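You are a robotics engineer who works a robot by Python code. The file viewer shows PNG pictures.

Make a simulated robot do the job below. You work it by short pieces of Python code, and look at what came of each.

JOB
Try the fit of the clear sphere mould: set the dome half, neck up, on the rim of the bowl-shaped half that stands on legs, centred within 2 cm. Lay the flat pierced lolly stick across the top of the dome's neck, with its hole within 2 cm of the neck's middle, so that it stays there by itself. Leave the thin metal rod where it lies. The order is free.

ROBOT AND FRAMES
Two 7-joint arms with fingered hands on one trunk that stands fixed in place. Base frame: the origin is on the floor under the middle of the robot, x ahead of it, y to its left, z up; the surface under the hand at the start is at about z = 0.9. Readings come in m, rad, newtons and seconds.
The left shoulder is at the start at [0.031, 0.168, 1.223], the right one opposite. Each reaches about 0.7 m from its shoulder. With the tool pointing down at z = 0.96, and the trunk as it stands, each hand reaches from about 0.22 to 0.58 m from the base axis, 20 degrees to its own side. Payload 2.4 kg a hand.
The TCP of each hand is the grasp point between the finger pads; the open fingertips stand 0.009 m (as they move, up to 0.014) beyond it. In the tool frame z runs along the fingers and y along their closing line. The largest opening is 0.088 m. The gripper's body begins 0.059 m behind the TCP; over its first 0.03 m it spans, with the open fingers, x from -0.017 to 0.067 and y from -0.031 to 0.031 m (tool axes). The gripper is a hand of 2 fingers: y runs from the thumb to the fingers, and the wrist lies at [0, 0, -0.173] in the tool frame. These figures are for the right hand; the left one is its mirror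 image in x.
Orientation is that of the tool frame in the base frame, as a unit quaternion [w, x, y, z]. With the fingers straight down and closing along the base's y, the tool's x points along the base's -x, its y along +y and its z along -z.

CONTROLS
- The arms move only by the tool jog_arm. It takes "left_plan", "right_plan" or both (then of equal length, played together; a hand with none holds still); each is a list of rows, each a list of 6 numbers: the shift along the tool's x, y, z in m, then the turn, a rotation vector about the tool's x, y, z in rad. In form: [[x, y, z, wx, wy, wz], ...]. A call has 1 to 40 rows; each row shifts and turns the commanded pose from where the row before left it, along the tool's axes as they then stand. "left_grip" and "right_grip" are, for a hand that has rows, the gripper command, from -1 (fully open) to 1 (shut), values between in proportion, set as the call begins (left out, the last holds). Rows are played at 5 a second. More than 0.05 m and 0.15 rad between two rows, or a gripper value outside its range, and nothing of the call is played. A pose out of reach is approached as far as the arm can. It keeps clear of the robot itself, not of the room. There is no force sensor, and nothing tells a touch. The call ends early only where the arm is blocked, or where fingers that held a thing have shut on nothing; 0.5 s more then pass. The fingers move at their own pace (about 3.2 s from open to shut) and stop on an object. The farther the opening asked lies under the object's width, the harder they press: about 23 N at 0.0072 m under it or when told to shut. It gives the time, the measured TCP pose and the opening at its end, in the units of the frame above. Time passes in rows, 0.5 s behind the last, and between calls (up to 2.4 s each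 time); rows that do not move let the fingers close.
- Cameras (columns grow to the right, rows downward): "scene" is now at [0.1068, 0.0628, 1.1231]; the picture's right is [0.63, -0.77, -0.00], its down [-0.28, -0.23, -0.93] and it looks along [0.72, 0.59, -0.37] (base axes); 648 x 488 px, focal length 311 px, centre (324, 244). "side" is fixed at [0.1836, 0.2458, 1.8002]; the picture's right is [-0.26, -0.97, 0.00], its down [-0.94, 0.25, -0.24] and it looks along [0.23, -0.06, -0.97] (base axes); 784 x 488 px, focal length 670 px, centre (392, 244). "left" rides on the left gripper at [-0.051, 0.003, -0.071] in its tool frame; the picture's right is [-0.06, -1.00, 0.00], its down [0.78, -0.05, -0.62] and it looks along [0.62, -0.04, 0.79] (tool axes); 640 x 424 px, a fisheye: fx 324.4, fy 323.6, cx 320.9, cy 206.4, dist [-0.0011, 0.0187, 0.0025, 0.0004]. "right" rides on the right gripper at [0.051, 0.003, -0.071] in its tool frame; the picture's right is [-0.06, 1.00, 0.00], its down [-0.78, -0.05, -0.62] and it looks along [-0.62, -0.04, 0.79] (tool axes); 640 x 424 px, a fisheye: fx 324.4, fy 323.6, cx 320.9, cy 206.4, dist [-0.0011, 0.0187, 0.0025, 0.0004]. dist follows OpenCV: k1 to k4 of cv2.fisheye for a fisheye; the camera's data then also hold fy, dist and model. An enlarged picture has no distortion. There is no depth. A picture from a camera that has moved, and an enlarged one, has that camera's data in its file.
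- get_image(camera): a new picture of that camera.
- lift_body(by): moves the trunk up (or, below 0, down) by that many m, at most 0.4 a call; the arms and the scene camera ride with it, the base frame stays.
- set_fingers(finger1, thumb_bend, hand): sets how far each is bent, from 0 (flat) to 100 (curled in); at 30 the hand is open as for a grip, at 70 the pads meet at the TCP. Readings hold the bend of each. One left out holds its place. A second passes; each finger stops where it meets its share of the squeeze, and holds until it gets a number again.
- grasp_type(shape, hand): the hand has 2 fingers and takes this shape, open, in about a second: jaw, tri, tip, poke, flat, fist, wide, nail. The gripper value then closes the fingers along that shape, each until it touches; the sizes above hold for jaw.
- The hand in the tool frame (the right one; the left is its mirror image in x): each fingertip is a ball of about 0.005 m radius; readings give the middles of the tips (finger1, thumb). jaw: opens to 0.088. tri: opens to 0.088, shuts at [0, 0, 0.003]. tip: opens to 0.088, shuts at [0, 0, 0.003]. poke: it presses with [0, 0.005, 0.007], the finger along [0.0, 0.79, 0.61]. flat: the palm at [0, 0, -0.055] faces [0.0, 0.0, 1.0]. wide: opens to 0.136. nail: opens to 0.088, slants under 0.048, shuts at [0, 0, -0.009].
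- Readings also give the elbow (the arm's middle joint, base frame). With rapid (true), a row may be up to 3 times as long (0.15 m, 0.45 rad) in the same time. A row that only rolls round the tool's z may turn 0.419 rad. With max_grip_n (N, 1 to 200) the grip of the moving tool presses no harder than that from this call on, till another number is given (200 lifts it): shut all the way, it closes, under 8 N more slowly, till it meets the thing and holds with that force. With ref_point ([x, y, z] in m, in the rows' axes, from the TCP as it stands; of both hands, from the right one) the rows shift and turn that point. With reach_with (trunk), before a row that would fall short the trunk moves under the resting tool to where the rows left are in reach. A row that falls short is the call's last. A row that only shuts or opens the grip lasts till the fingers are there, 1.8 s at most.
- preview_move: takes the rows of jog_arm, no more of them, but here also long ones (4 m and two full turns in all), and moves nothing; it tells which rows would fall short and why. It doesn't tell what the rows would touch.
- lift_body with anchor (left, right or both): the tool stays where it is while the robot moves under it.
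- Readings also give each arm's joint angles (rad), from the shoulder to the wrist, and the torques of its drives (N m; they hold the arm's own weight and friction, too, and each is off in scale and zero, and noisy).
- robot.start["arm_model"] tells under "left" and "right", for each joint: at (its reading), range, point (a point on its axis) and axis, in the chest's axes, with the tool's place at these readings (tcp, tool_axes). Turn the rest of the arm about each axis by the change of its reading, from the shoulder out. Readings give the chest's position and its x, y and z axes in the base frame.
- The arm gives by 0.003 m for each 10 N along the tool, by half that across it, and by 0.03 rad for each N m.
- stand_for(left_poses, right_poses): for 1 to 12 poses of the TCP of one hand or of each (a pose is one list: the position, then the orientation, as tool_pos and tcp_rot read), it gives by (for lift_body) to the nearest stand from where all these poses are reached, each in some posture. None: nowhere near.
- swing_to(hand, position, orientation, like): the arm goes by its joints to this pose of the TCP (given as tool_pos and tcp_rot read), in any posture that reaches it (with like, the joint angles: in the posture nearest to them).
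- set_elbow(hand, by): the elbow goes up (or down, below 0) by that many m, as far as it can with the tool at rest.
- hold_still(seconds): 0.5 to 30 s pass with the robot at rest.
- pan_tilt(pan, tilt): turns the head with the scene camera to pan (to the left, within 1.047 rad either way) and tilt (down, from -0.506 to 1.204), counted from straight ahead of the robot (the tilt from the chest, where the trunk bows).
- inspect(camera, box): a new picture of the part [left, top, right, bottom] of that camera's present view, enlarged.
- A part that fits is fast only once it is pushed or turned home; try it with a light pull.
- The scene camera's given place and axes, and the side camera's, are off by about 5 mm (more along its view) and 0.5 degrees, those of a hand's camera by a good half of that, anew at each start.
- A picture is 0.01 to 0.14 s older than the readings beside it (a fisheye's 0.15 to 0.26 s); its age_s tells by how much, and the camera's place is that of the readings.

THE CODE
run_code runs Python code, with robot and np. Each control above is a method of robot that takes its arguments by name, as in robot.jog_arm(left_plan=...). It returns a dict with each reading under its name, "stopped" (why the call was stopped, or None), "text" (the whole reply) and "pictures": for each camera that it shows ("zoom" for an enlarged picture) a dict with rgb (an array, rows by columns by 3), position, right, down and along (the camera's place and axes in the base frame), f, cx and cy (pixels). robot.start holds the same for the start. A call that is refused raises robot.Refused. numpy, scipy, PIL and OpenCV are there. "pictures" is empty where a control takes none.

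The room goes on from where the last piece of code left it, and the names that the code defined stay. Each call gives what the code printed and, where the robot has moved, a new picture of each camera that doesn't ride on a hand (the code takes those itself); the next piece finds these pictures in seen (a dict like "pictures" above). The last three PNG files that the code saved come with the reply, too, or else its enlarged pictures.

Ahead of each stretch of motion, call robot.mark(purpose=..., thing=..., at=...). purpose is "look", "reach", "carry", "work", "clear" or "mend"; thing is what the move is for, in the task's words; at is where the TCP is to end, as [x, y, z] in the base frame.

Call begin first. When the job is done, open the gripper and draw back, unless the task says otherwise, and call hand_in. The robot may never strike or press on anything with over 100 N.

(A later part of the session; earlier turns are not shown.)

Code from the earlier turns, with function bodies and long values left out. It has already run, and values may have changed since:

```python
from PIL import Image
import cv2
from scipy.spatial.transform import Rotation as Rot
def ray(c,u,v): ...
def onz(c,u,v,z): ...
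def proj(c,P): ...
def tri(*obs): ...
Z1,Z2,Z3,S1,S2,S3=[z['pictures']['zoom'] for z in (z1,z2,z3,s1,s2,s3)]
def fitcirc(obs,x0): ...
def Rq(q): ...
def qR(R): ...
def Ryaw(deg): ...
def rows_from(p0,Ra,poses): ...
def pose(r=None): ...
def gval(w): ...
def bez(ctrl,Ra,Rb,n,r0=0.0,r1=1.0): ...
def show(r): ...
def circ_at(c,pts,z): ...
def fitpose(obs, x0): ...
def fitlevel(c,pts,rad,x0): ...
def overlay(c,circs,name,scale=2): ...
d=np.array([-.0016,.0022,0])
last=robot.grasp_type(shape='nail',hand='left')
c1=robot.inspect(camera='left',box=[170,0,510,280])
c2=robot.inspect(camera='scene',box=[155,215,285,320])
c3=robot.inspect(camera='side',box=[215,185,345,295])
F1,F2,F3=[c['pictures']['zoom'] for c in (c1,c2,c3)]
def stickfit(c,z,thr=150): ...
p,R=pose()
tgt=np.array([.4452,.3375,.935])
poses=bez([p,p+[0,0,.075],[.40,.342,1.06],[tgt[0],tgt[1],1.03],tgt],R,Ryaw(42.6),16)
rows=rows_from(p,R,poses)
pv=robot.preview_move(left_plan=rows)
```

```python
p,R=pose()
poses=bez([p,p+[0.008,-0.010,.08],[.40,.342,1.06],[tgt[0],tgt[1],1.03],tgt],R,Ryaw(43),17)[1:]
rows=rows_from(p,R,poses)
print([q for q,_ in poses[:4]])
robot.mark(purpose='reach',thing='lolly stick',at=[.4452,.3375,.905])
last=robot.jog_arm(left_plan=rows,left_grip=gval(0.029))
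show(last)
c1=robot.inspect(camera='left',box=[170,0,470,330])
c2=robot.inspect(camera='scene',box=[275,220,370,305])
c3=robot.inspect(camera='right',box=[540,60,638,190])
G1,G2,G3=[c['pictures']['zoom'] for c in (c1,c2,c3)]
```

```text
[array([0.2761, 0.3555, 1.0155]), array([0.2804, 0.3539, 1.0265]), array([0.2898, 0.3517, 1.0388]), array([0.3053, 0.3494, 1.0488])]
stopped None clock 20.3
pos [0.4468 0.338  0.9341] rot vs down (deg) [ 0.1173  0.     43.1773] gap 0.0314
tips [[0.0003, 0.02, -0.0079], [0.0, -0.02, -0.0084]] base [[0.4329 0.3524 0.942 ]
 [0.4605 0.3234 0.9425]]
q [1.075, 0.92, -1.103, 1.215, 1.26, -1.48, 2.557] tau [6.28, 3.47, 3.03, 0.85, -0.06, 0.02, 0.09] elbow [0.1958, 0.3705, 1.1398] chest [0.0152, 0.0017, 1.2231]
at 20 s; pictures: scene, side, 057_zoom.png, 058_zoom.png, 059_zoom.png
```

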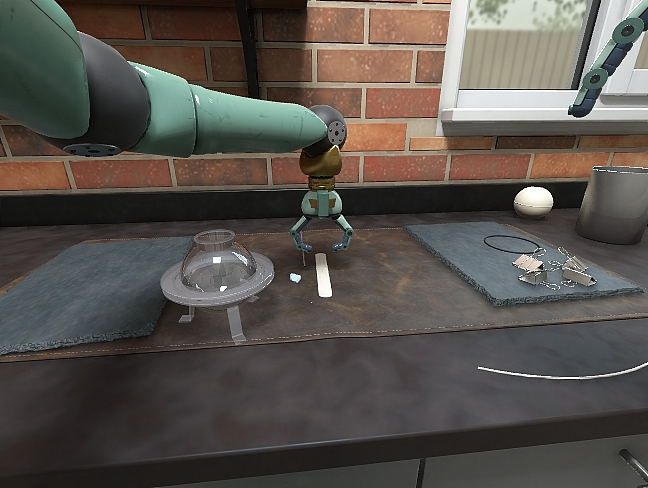

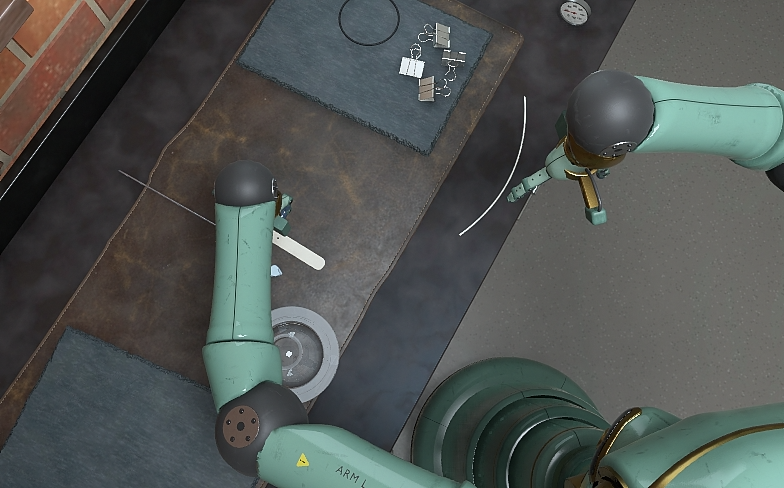

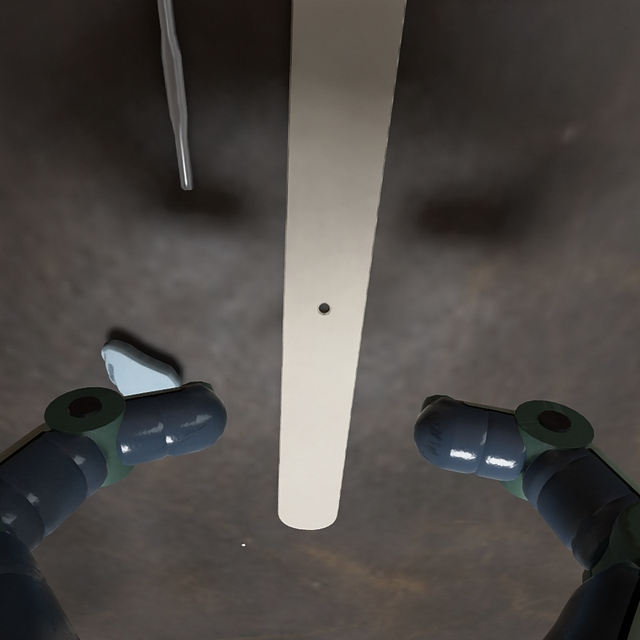

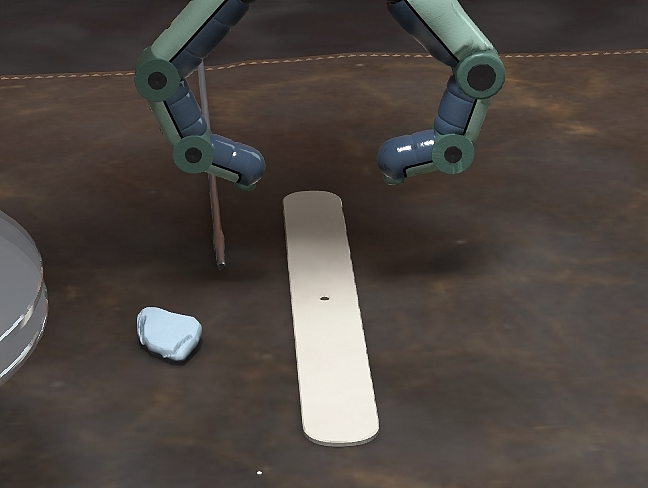

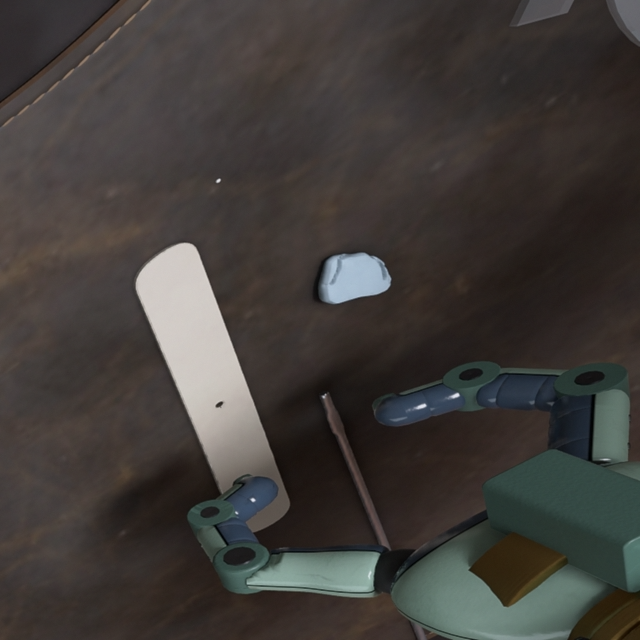

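```python
p,R=pose()
tips=p+R.apply(np.array(last['left_fingertips']))
print(proj(G1,tips),proj(G2,tips),proj(G3,tips))
for z in (.902,.904,.906):
    hq=onz(G1,324,309,z)
    e=[R.inv().apply(onz(G1,u,v,z)-p) for u,v in ((293,0),(407,0),(283.5,305),(365.5,312),(278,505),(338,510),(307,529),(187,189),(180,380),(108,341))]
    print(z,hq,R.inv().apply(hq-p));print(np.array(e))
print('tri',tri((G1,324,309),(G2,324.5,298.3)),tri((G1,324,309),(G3,219,405)),tri((G1,324,309),(Z3,383,236)))
print('nail1',tri((G1,200,383),(G2,247,189)),'nail2',tri((G1,436,396),(G2,394,184)))
print('tip1',tri((G1,199,415),(G2,247,166),(G3,391,411)),'tip2',tri((G1,444,432),(G2,397,158),(G3,262,491)))
```

```text
[[202.45   424.1273]
 [453.0502 436.1285]] [[262.5616 173.4175]
 [413.2787 167.334 ]] [[369.1123 410.8946]
 [229.0119 491.0724]]
0.902 [0.447  0.3391 0.902 ] [-0.0009  0.0006  0.0321]
[[-0.0533  0.0087  0.0322]
 [-0.0544 -0.009   0.0321]
 [-0.0013  0.0095  0.0321]
 [-0.0007 -0.0086  0.0321]
 [ 0.0631  0.0102  0.0321]
 [ 0.0642 -0.0076  0.032 ]
 [ 0.0735  0.0012  0.032 ]
 [-0.0241  0.0281  0.0322]
 [ 0.02    0.0342  0.0321]
 [ 0.0101  0.0495  0.0322]]
0.904 [0.4477 0.3398 0.904 ] [-0.0019  0.0007  0.0301]
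[[-0.0533  0.0087  0.0302]
 [-0.0543 -0.0088  0.0301]
 [-0.0023  0.0094  0.0301]
 [-0.0017 -0.0083  0.0301]
 [ 0.0609  0.0101  0.0301]
 [ 0.062  -0.0074  0.03  ]
 [ 0.071   0.0013  0.0301]
 [-0.0247  0.0276  0.0302]
 [ 0.0186  0.0336  0.0301]
 [ 0.0089  0.0486  0.0302]]
0.906 [0.4484 0.3406 0.906 ] [-0.0029  0.0007  0.0281]
[[-0.0533  0.0086  0.0282]
 [-0.0543 -0.0085  0.0281]
 [-0.0033  0.0093  0.0281]
 [-0.0027 -0.0081  0.0281]
 [ 0.0587  0.01    0.0281]
 [ 0.0597 -0.0072  0.028 ]
 [ 0.0686  0.0013  0.0281]
 [-0.0252  0.0272  0.0282]
 [ 0.0172  0.0331  0.0281]
 [ 0.0077  0.0477  0.0282]]
tri (array([0.4467, 0.3408, 0.9037]), [0.0014304394773367894, 0.0014304394773369169]) (array([0.4465, 0.3407, 0.9046]), [0.00151660474072393, 0.0015166047407239465]) (array([0.4468, 0.3386, 0.9011]), [0.00022634668728455608, 0.0002263466872845529])
nail1 (array([0.4336, 0.3568, 0.9359]), [0.0014486686051318949, 0.0014486686051319326]) nail2 (array([0.4607, 0.3286, 0.9366]), [0.0011310230252106548, 0.0011310230252107808])
tip1 (array([0.433 , 0.356 , 0.9434]), [0.002506512259182464, 0.0014171905935348838, 0.001286005023026651]) tip2 (array([0.4598, 0.3287, 0.9455]), [0.0015868034509107151, 0.001418438294876135, 0.0020458928519265828])
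at 20 s; pictures: none, as the robot has not moved
```

```python
p,R=pose()
tgt=p+R.apply([-.001,.0003,0]);tgt[2]=.9005
poses=bez([p,[tgt[0],tgt[1],.92],tgt],R,Ryaw(42.6),7)
robot.mark(purpose='reach',thing='lolly stick',at=tgt.tolist())
last=robot.jog_arm(left_plan=rows_from(p,R,poses))
show(last)
c1=robot.inspect(camera='left',box=[200,110,440,320])
c2=robot.inspect(camera='scene',box=[285,245,360,302])
c3=robot.inspect(camera='right',box=[540,60,638,190])
H1,H2,H3=[c['pictures']['zoom'] for c in (c1,c2,c3)]
```

```text
stopped None clock 22.2
pos [0.4467 0.3392 0.9018] rot vs down (deg) [ 0.1172  0.     42.667 ] gap 0.0314
tips [[0.0003, 0.02, -0.0079], [0.0, -0.02, -0.0084]] base [[0.4329 0.3537 0.9097]
 [0.4603 0.3245 0.9102]]
q [1.025, 0.874, -1.108, 1.129, 1.241, -1.405, 2.51] tau [6.19, 3.94, 2.9, 0.87, -0.04, 0.12, 0.13] elbow [0.1969, 0.3583, 1.1272] chest [0.0152, 0.0017, 1.2231]
at 22 s; pictures: scene, side, 062_zoom.png, 063_zoom.png, 064_zoom.png
```

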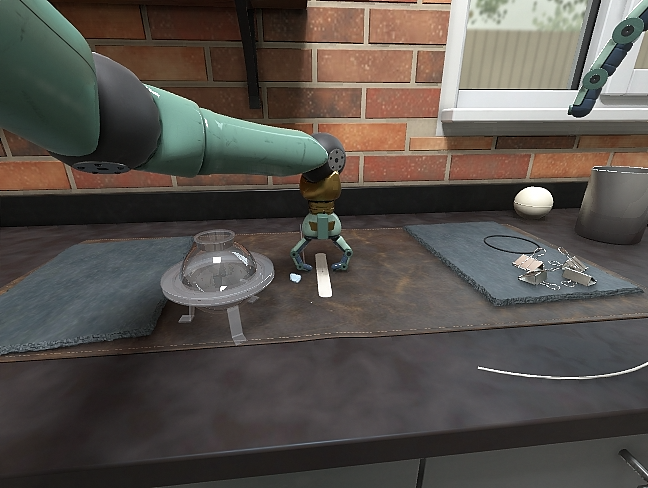

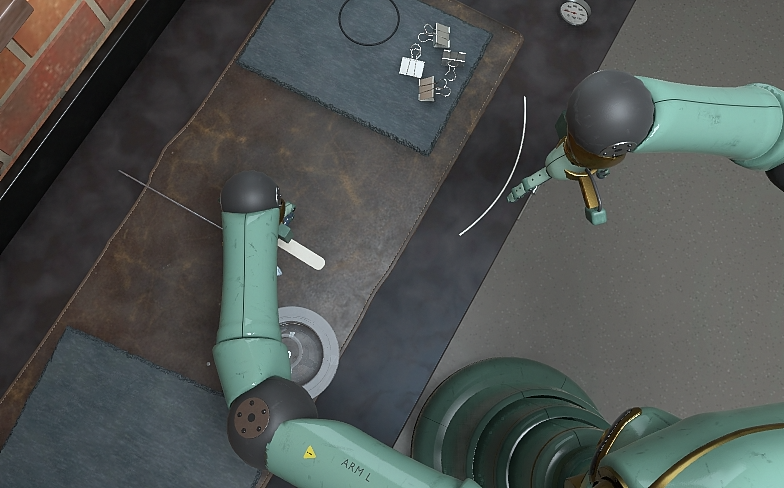

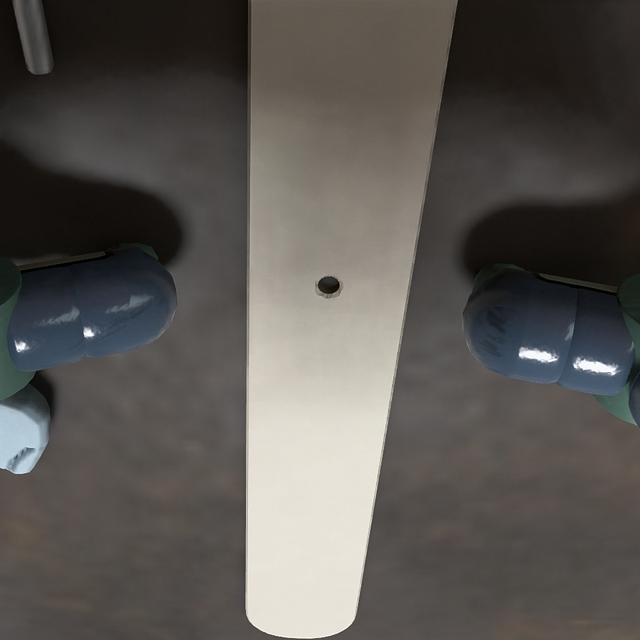

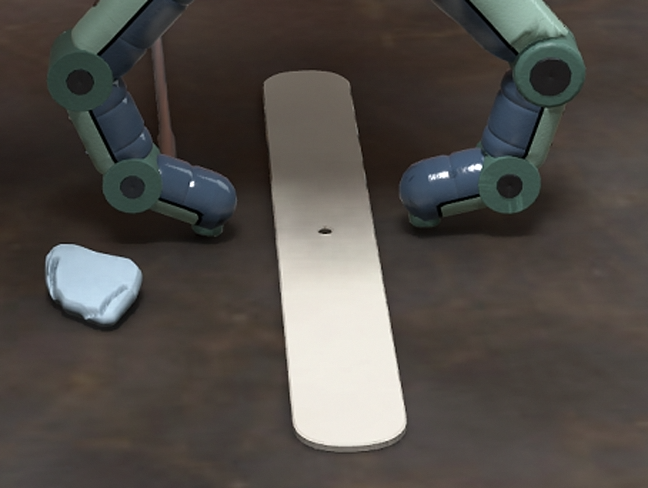

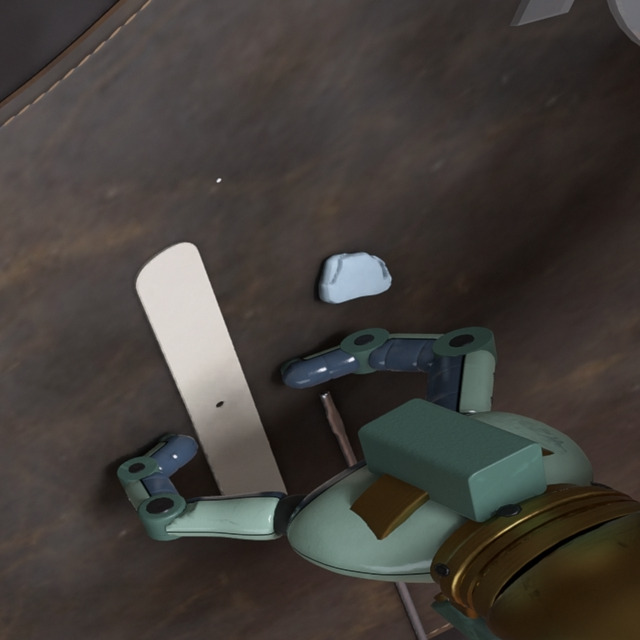

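```python
print('hole',tri((H1,329,287),(H2,325,231)))
print('nail1',tri((H1,135,243),(H2,208,233)),'nail2',tri((H1,497,264),(H2,424,224)))
print('hole by two hand views',tri((H1,329,287),(G1,324,309)))
last=robot.jog_arm(left_plan=[[0,0,.0018,0,0,0],[0,0,.0012,0,0,0]])
show(last)
c1=robot.inspect(camera='left',box=[200,110,440,320])
c2=robot.inspect(camera='scene',box=[285,245,360,302])
H1b,H2b=[c['pictures']['zoom'] for c in (c1,c2)]
```

```text
hole (array([0.4456, 0.3397, 0.9045]), [0.00159499255823576, 0.0015949925582357696])
nail1 (array([0.4335, 0.3574, 0.9027]), [0.0018368165236159783, 0.0018368165236159382]) nail2 (array([0.4605, 0.329 , 0.9037]), [0.0012003848638113105, 0.001200384863811279])
hole by two hand views (array([0.4503, 0.3426, 0.9116]), [6.511850154720341e-05, 6.511850154726801e-05])
stopped None clock 22.9
pos [0.4466 0.3388 0.8993] rot vs down (deg) [ 0.     -0.1172 42.667 ] gap 0.0314
tips [[-0.0002, 0.0197, -0.0092], [0.0, -0.02, -0.0084]] base [[0.4334 0.3534 0.9085]
 [0.4601 0.3241 0.9077]]
q [1.018, 0.874, -1.108, 1.126, 1.239, -1.396, 2.508] tau [5.53, 2.85, 2.42, 0.41, 0.0, 0.04, 0.0] elbow [0.199, 0.3587, 1.1258] chest [0.0149, 0.0016, 1.2231]
at 23 s; pictures: scene, side, 067_zoom.png, 068_zoom.png
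```

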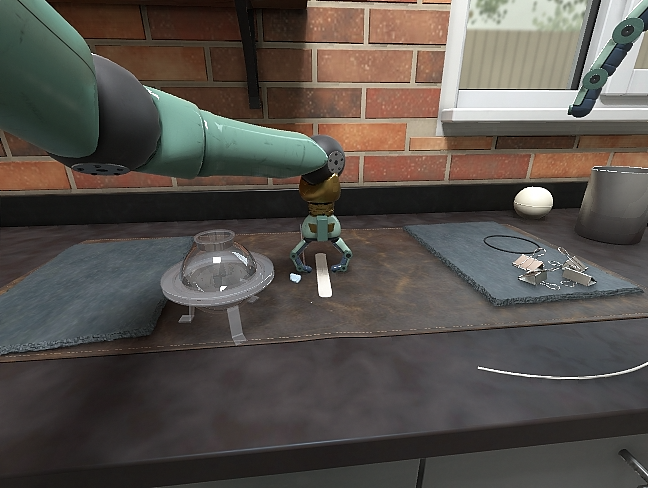

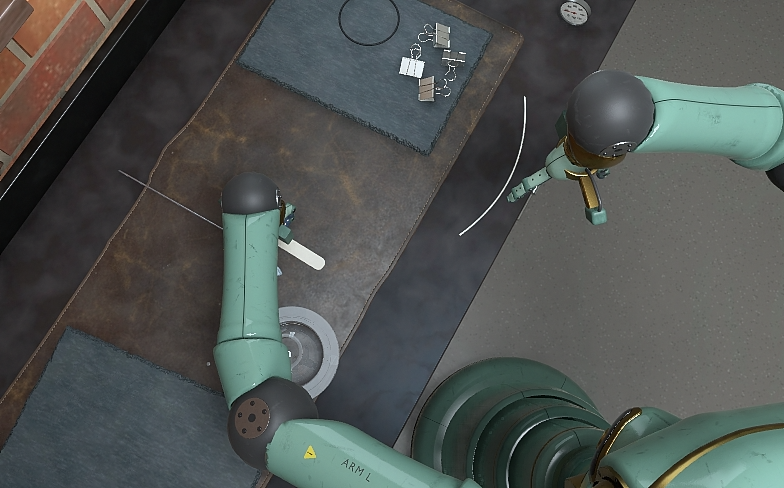

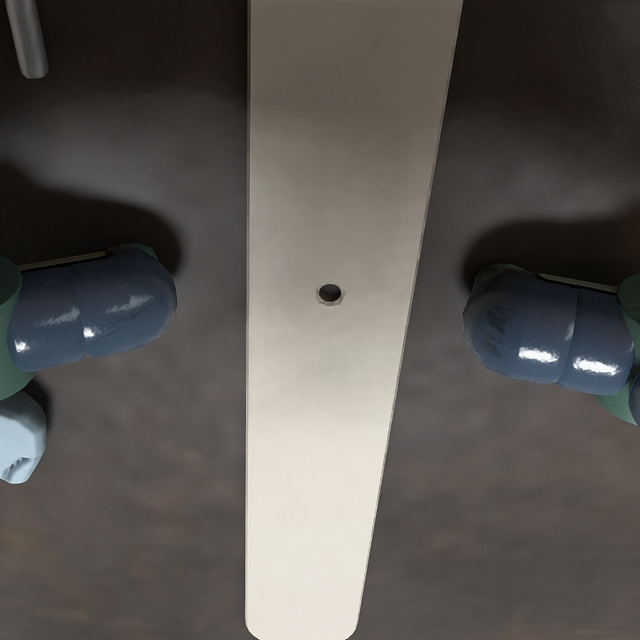

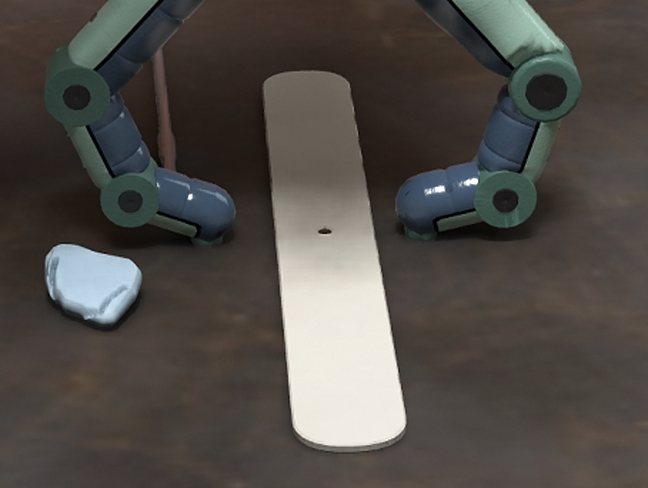

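```python
last=robot.jog_arm(left_plan=[[0]*6],left_grip=1,max_grip_n=5)
show(last)
c1=robot.inspect(camera='left',box=[200,110,440,320])
c2=robot.inspect(camera='scene',box=[285,245,360,302])
I1,I2=[c['pictures']['zoom'] for c in (c1,c2)]
```

```text
stopped None clock 23.6
pos [0.4453 0.3408 0.8984] rot vs down (deg) [ 0.1172  0.     42.667 ] gap 0.0208
tips [[0.0002, 0.0113, -0.0108], [0.0006, -0.0156, -0.0121]] base [[0.4375 0.349  0.9092]
 [0.4554 0.3289 0.9105]]
q [1.018, 0.873, -1.108, 1.124, 1.239, -1.395, 2.506] tau [6.34, 4.34, 2.88, 1.02, -0.06, 0.0, 0.13] elbow [0.199, 0.3587, 1.1258] chest [0.0152, 0.0017, 1.223]
at 24 s; pictures: scene, side, 071_zoom.png, 072_zoom.png
```

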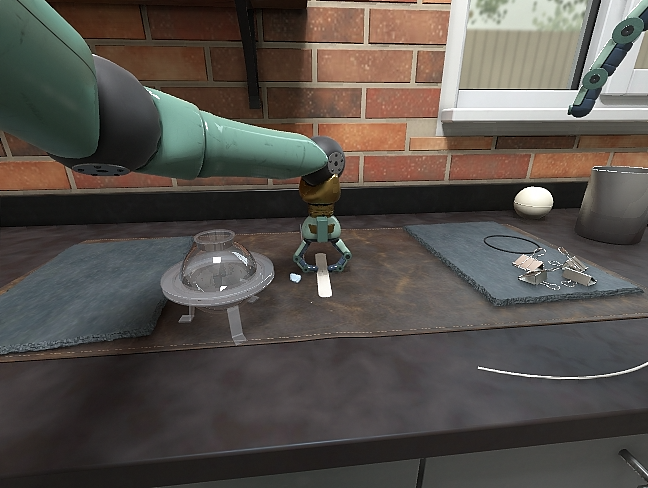

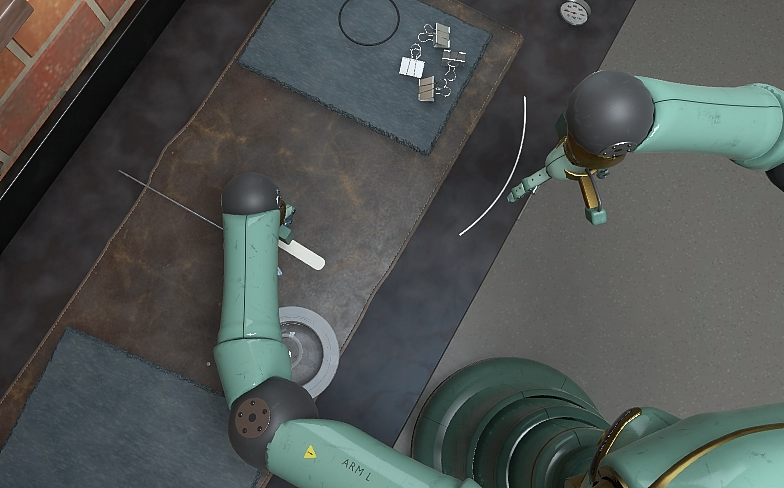

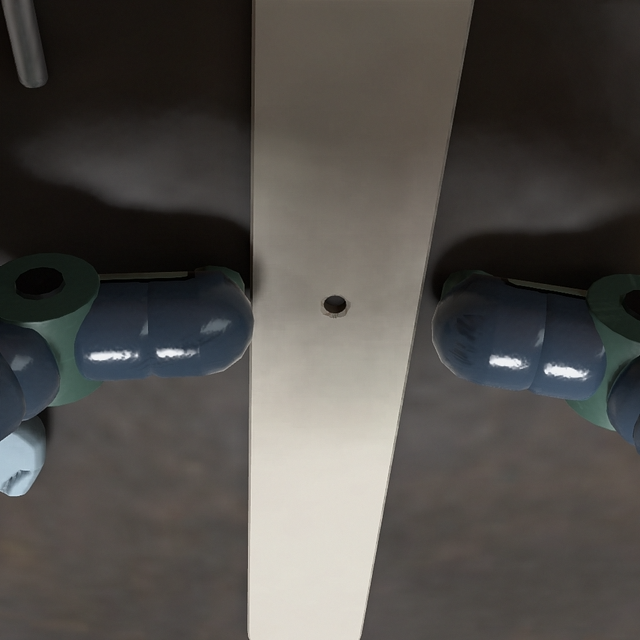

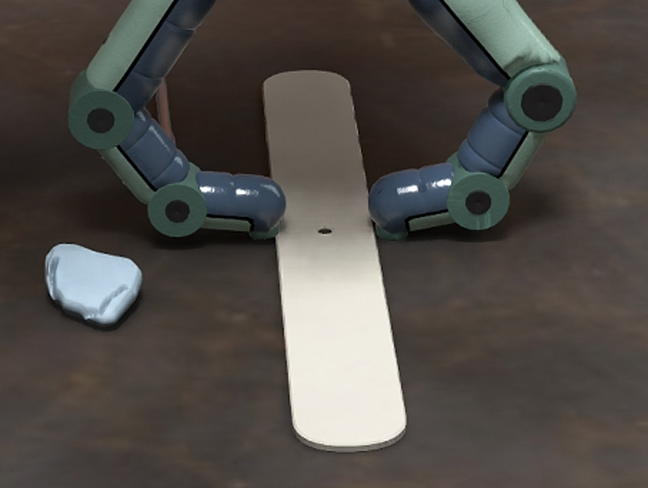

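```python
c1=robot.inspect(camera='left',box=[200,110,440,320])
c2=robot.inspect(camera='scene',box=[285,245,360,302])
c3=robot.inspect(camera='right',box=[550,75,630,180])
I1,I2=[c['pictures']['zoom'] for c in (c1,c2)]
```

```text
at 24 s; pictures: 074_zoom.png, 075_zoom.png, 076_zoom.png
```

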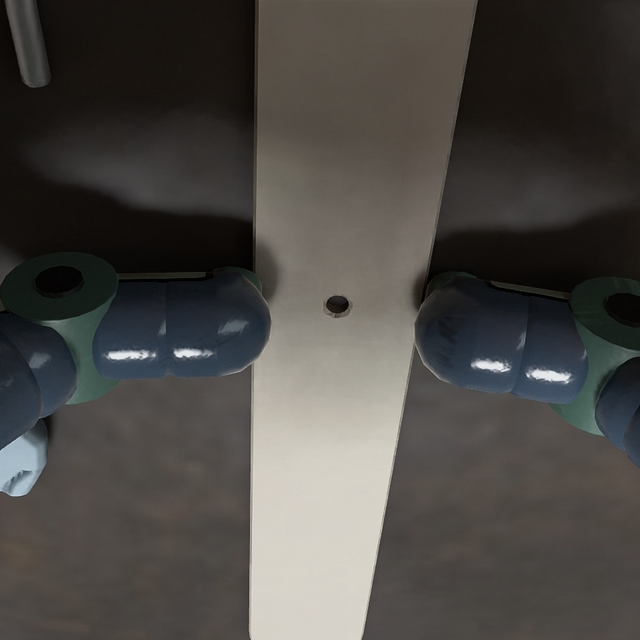

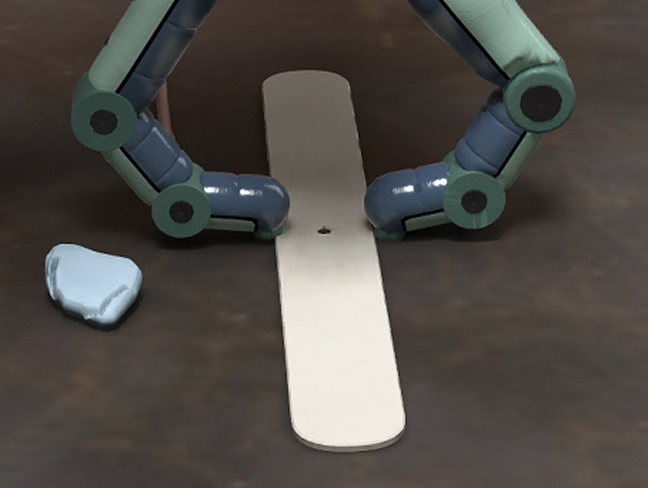

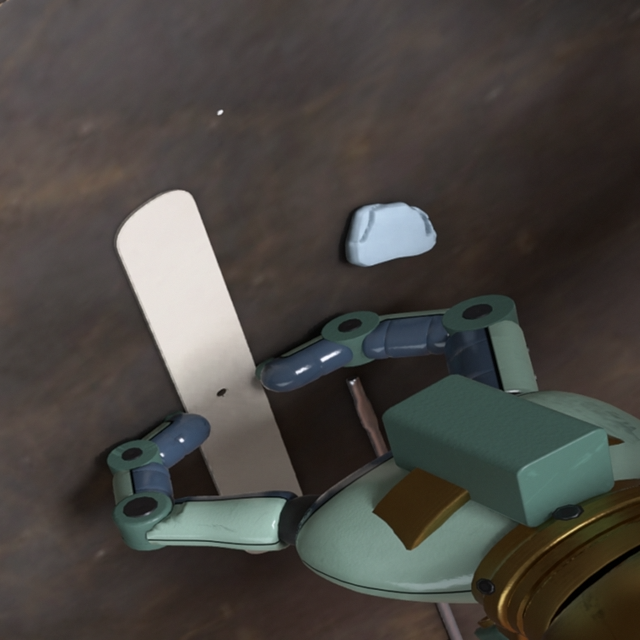

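```python
robot.mark(purpose='carry',thing='lolly stick',at=[.278,.352,1.006])
last=robot.jog_arm(left_plan=[[0,0,-.004,0,0,0]]+[[0,0,-.008,0,0,0]]*3)
show(last)
c1=robot.inspect(camera='left',box=[200,110,440,320])
c2=robot.inspect(camera='scene',box=[280,220,370,302])
c3=robot.inspect(camera='right',box=[550,75,638,190])
J1,J2,J3=[c['pictures']['zoom'] for c in (c1,c2,c3)]
```

```text
stopped stopped in row 3 (left hand): the held thing left the tool; the commanded pose is now the measured one clock 24.8
pos [0.4469 0.3395 0.9181] rot vs down (deg) [ 0.1173  0.1173 42.7087] gap 0.0006
tips [[0.0001, 0.002, -0.0081], [0.0005, -0.0075, -0.0089]] base [[0.4455 0.3409 0.9262]
 [0.4516 0.3336 0.927 ]]
q [1.07, 0.904, -1.148, 1.166, 1.274, -1.424, 2.529] tau [6.61, 3.8, 3.2, 0.99, 0.01, -0.08, 0.06] elbow [0.1964, 0.3664, 1.1375] chest [0.0151, 0.0017, 1.2229]
at 25 s; pictures: scene, side, 078_zoom.png, 079_zoom.png, 080_zoom.png
```

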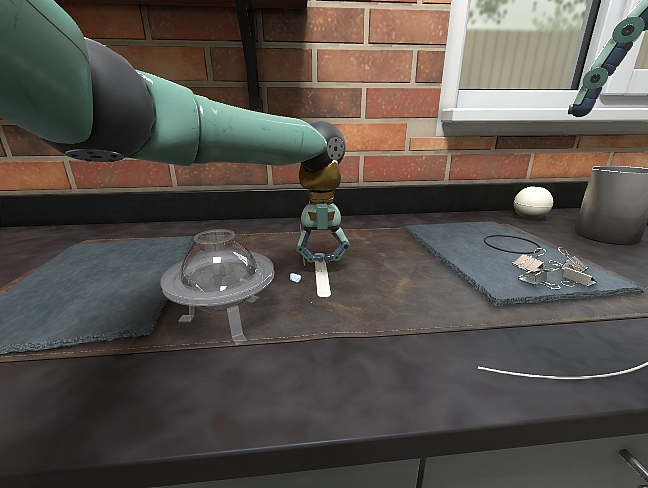

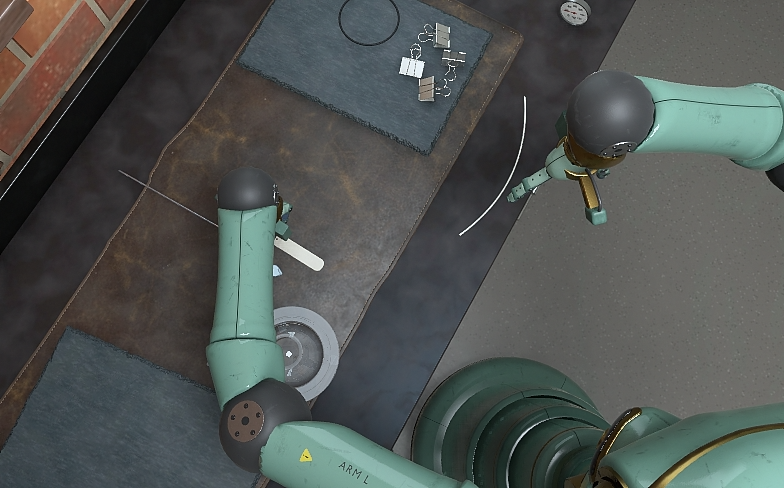

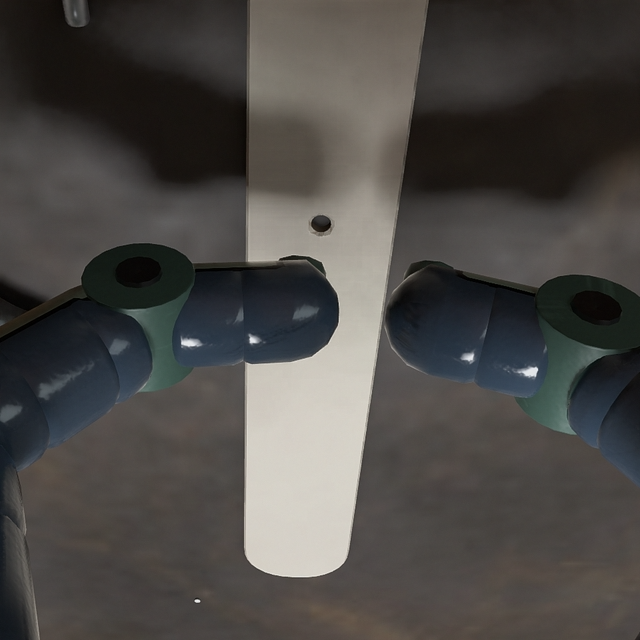

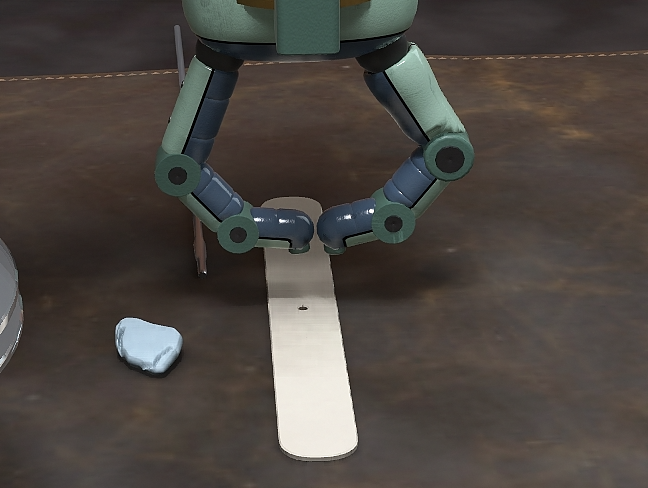

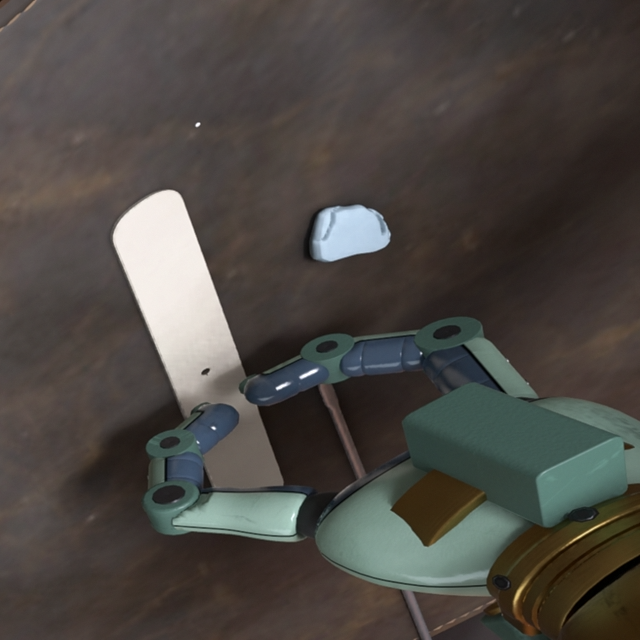

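```python
p,R=pose()
K0=robot.inspect(camera='left',box=[200,110,440,320])['pictures']['zoom']
hq=onz(J1,320.5,225,.902);print(hq,R.inv().apply(hq-p))
e=np.array([R.inv().apply(onz(J1,u,v,.902)-p) for u,v in ((248,0),(429,0),(245,545),(350,552))]);print(e)
m0=(e[0]+e[1])/2;m1=(e[2]+e[3])/2
dyaw=-np.degrees(np.arctan2(m1[1]-m0[1],m1[0]-m0[0]));print('dyaw',dyaw)
tgt=np.array([hq[0],hq[1],.8950])+R.apply([0,0.0005,0])
Rn=Rot.from_euler('z',dyaw,degrees=True)*R
fr=[0.03,0.12,0.28,0.5,0.72,0.88,0.96,1.0]
poses=[(np.r_[p[:2]+(tgt-p)[:2]*min(1,2*f),p[2]+(tgt[2]-p[2])*f],Rn) for f in fr]
robot.mark(purpose='mend',thing='lolly stick',at=tgt.tolist())
last=robot.jog_arm(left_plan=rows_from(p,R,poses),left_grip=gval(0.026))
show(last)
c1=robot.inspect(camera='left',box=[200,110,440,320])
c2=robot.inspect(camera='scene',box=[285,245,360,302])
K1,K2=[c['pictures']['zoom'] for c in (c1,c2)]
```

```text
[0.4437 0.336  0.902 ] [ 0.0047 -0.0005  0.0161]
[[-0.0231  0.0089  0.0161]
 [-0.0242 -0.0102  0.016 ]
 [ 0.0747  0.0091  0.0162]
 [ 0.0757 -0.0102  0.0162]]
dyaw -0.07646068096430587
stopped None clock 26.6
pos [0.4424 0.337  0.8975] rot vs down (deg) [ 0.     -0.2347 42.7087] gap 0.0272
tips [[-0.001, 0.0194, -0.01], [0.0001, -0.0188, -0.0106]] base [[0.4299 0.3519 0.9075]
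 [0.455  0.3231 0.9081]]
q [1.03, 0.887, -1.148, 1.145, 1.26, -1.377, 2.527] tau [3.45, 2.06, 0.61, -0.33, -0.05, 0.08, 0.04] elbow [0.1945, 0.3602, 1.1287] chest [0.0141, 0.0007, 1.2245]
at 27 s; pictures: scene, side, 082_zoom.png, 084_zoom.png, 085_zoom.png
```

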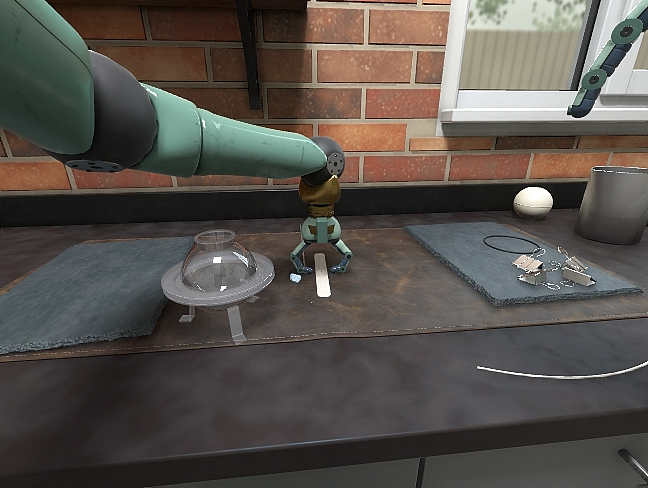

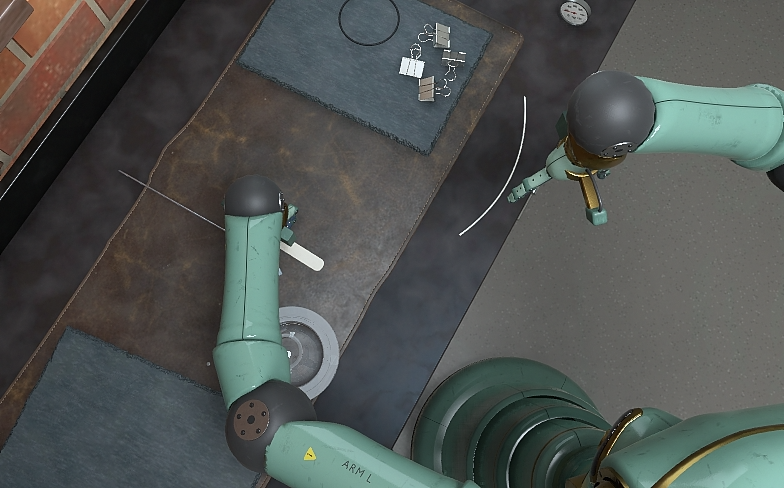

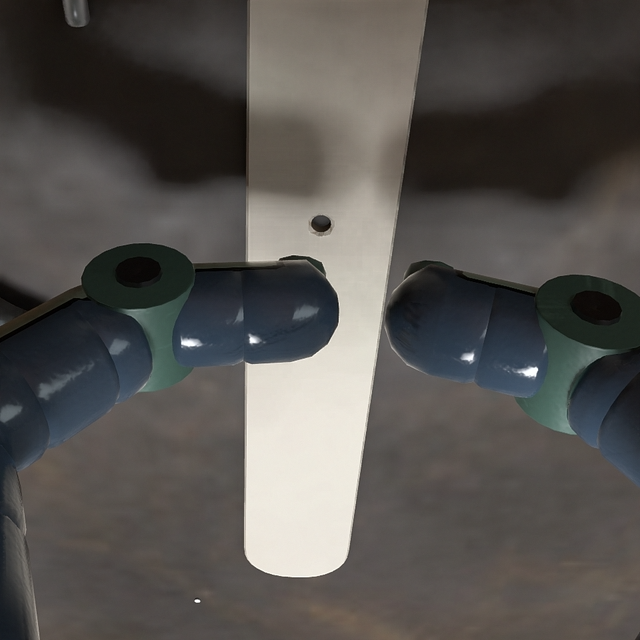

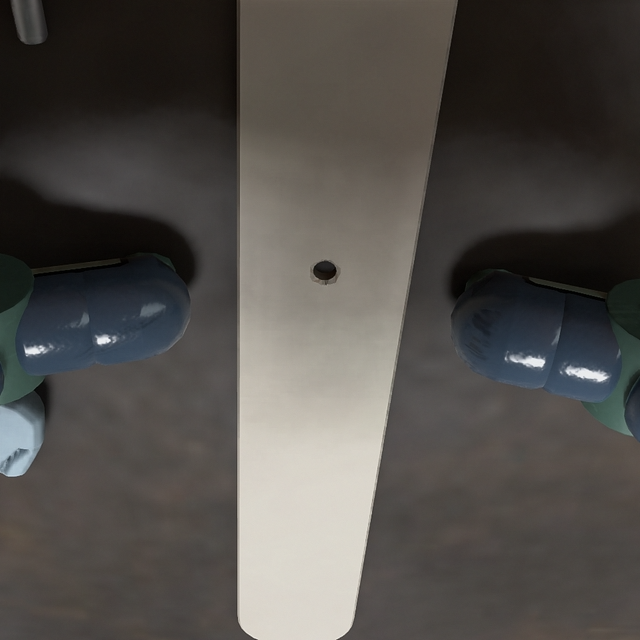

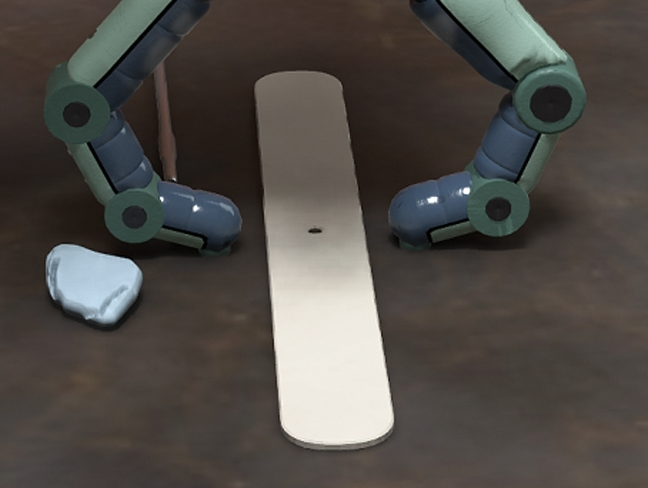

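```python
last=robot.jog_arm(left_plan=[[0,0,.0004,0,0,0],[0,0,.0004,0,0,0],[0]*6],left_grip=1,max_grip_n=5)
show(last)
c1=robot.inspect(camera='left',box=[200,110,440,320])
c2=robot.inspect(camera='scene',box=[285,245,360,302])
M1,M2=[c['pictures']['zoom'] for c in (c1,c2)]
```

```text
stopped None clock 28.4
pos [0.4434 0.3361 0.8981] rot vs down (deg) [ 0.     -0.2347 42.7087] gap 0.0173
tips [[-0.0013, 0.0108, -0.0117], [0.0, -0.0145, -0.0107]] base [[0.437  0.3449 0.9098]
 [0.4532 0.3254 0.9088]]
q [1.03, 0.885, -1.148, 1.143, 1.26, -1.374, 2.525] tau [3.28, 4.12, 0.84, 0.03, -0.13, -0.27, 0.09] elbow [0.1945, 0.359, 1.1277] chest [0.0144, 0.0006, 1.2244]
at 28 s; pictures: scene, side, 088_zoom.png, 089_zoom.png
```

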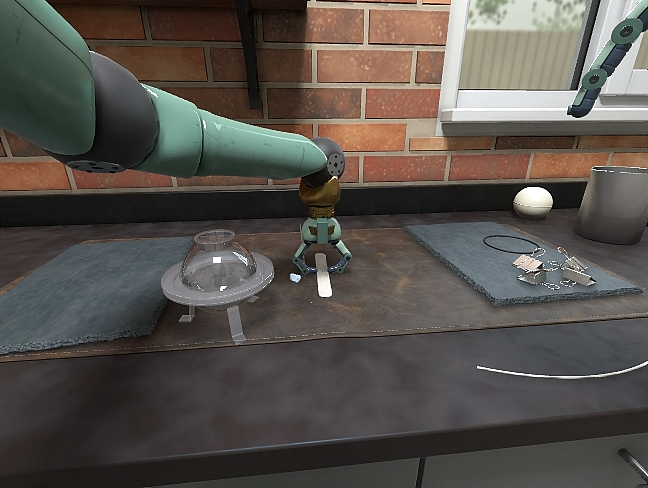

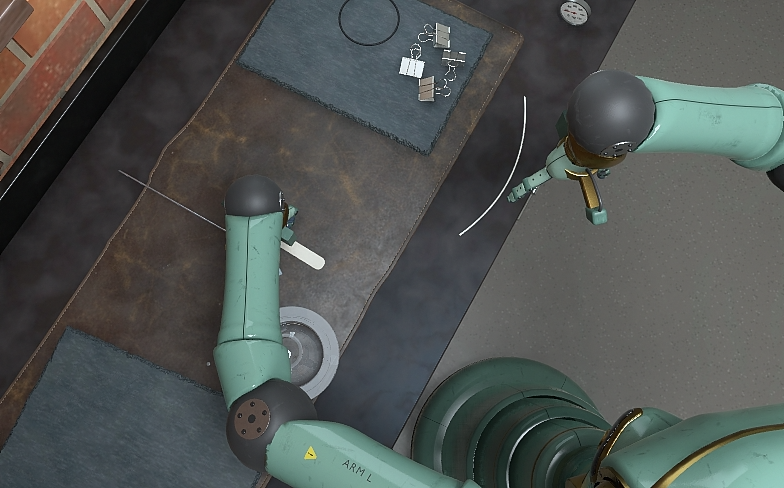

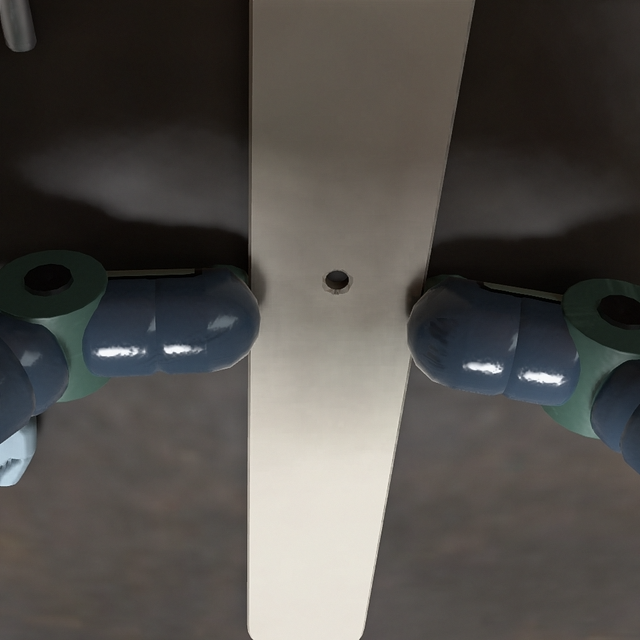

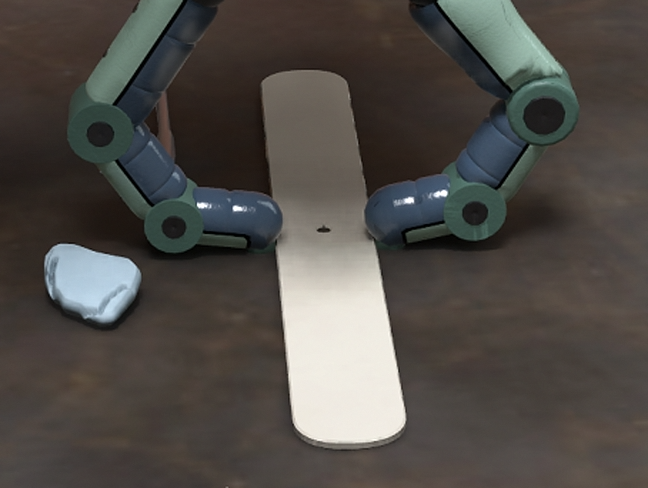

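```python
robot.mark(purpose='carry',thing='lolly stick',at=[.278,.352,1.006])
last=robot.jog_arm(left_plan=[[0,0,-.008,0,0,0]]*4)
show(last)
c1=robot.inspect(camera='left',box=[200,110,440,320])
c2=robot.inspect(camera='scene',box=[280,220,370,302])
c3=robot.inspect(camera='right',box=[550,75,638,190])
N1,N2,N3=[c['pictures']['zoom'] for c in (c1,c2,c3)]
```

```text
stopped stopped in row 4 (left hand): the held thing left the tool; the commanded pose is now the measured one clock 29.6
pos [0.4409 0.3374 0.9244] rot vs down (deg) [ 0.1172  0.1172 42.5603] gap 0.0044
tips [[0.0006, 0.004, -0.0103], [0.0004, -0.0083, -0.0103]] base [[0.4378 0.3399 0.9347]
 [0.4462 0.331  0.9347]]
q [1.065, 0.927, -1.127, 1.225, 1.271, -1.45, 2.557] tau [6.82, 3.8, 2.89, 0.69, 0.0, -0.01, 0.06] elbow [0.1944, 0.3683, 1.1381] chest [0.016, 0.0016, 1.2245]
at 30 s; pictures: scene, side, 092_zoom.png, 093_zoom.png, 094_zoom.png
```

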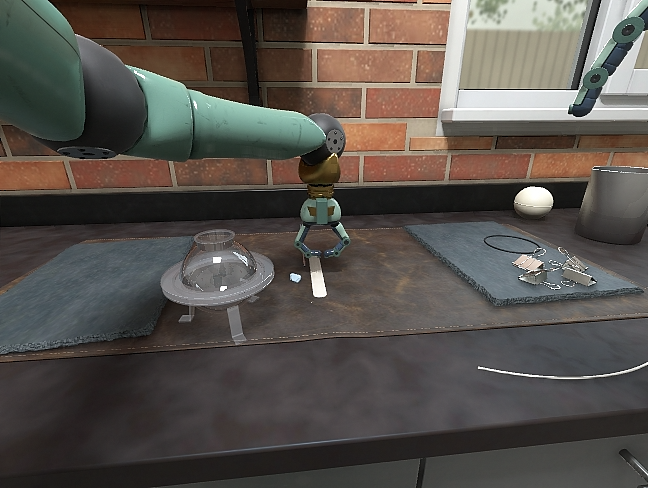

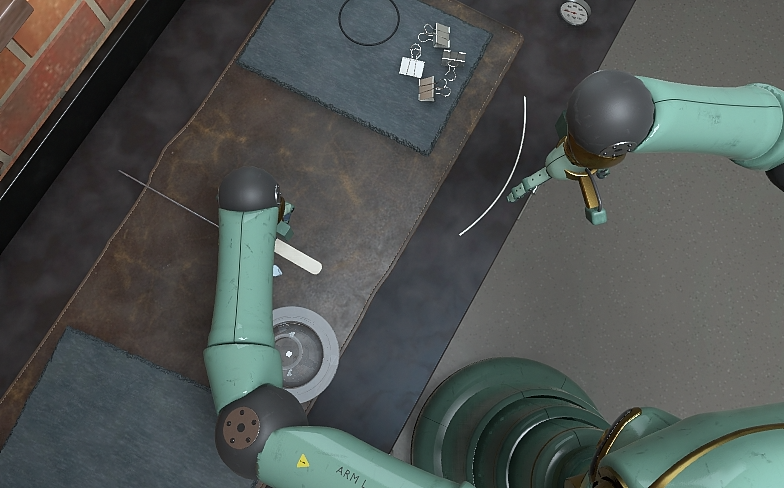

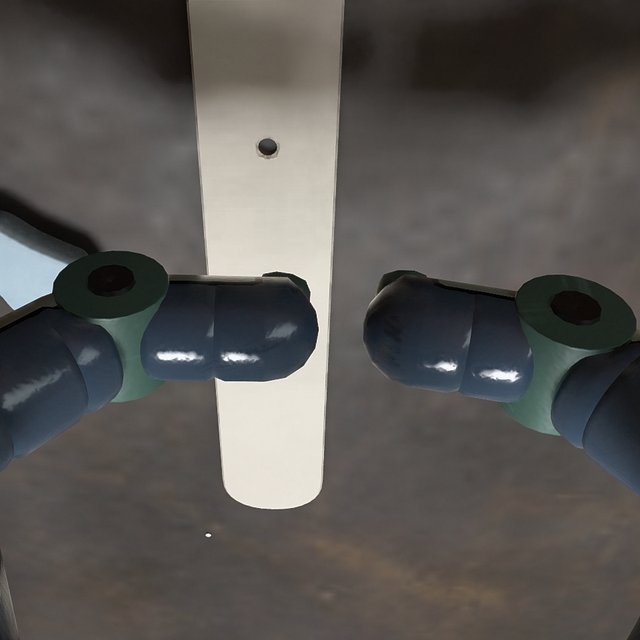

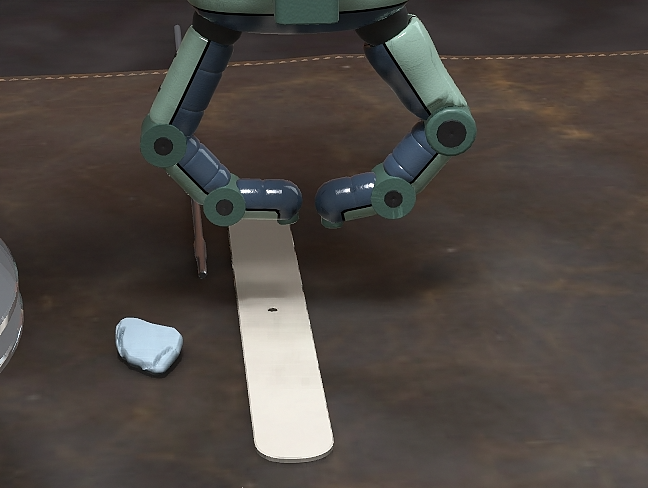

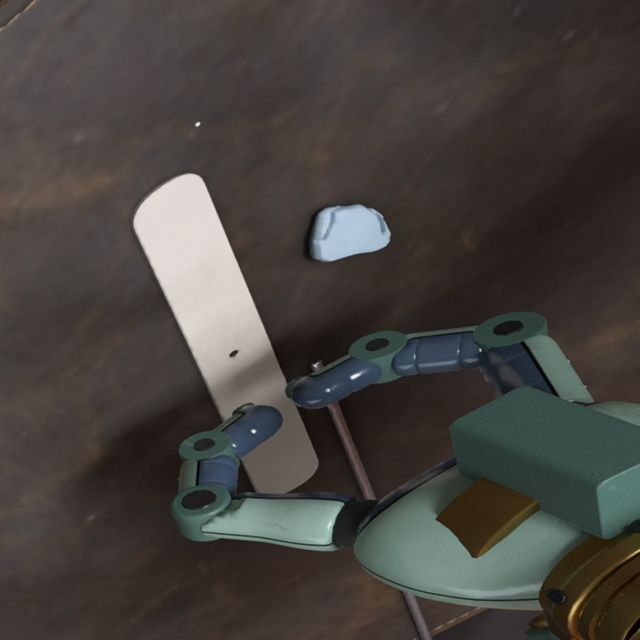

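```python
def big(cam,box,name,s=2,gain=1.0):
    c=robot.inspect(camera=cam,box=box)['pictures']['zoom']
    im=np.clip(255*(c['rgb']/255.)**(1/gain),0,255).astype(np.uint8)
    Image.fromarray(im).resize((int(im.shape[1]*s),int(im.shape[0]*s)),Image.LANCZOS).save(name)
    return c
O1=big('scene',[293,232,351,276],'o1.png',2,1.6)
O2=big('scene',[300,272,340,302],'o2.png',2,1.2)
O3=big('left',[270,175,400,250],'o3.png',2,1.8)
print(O1['f'],O2['f'],O3['f'])
```

```text
3454.2 4983.1 1563.9
at 30 s; pictures: o1.png, o2.png, o3.png
```

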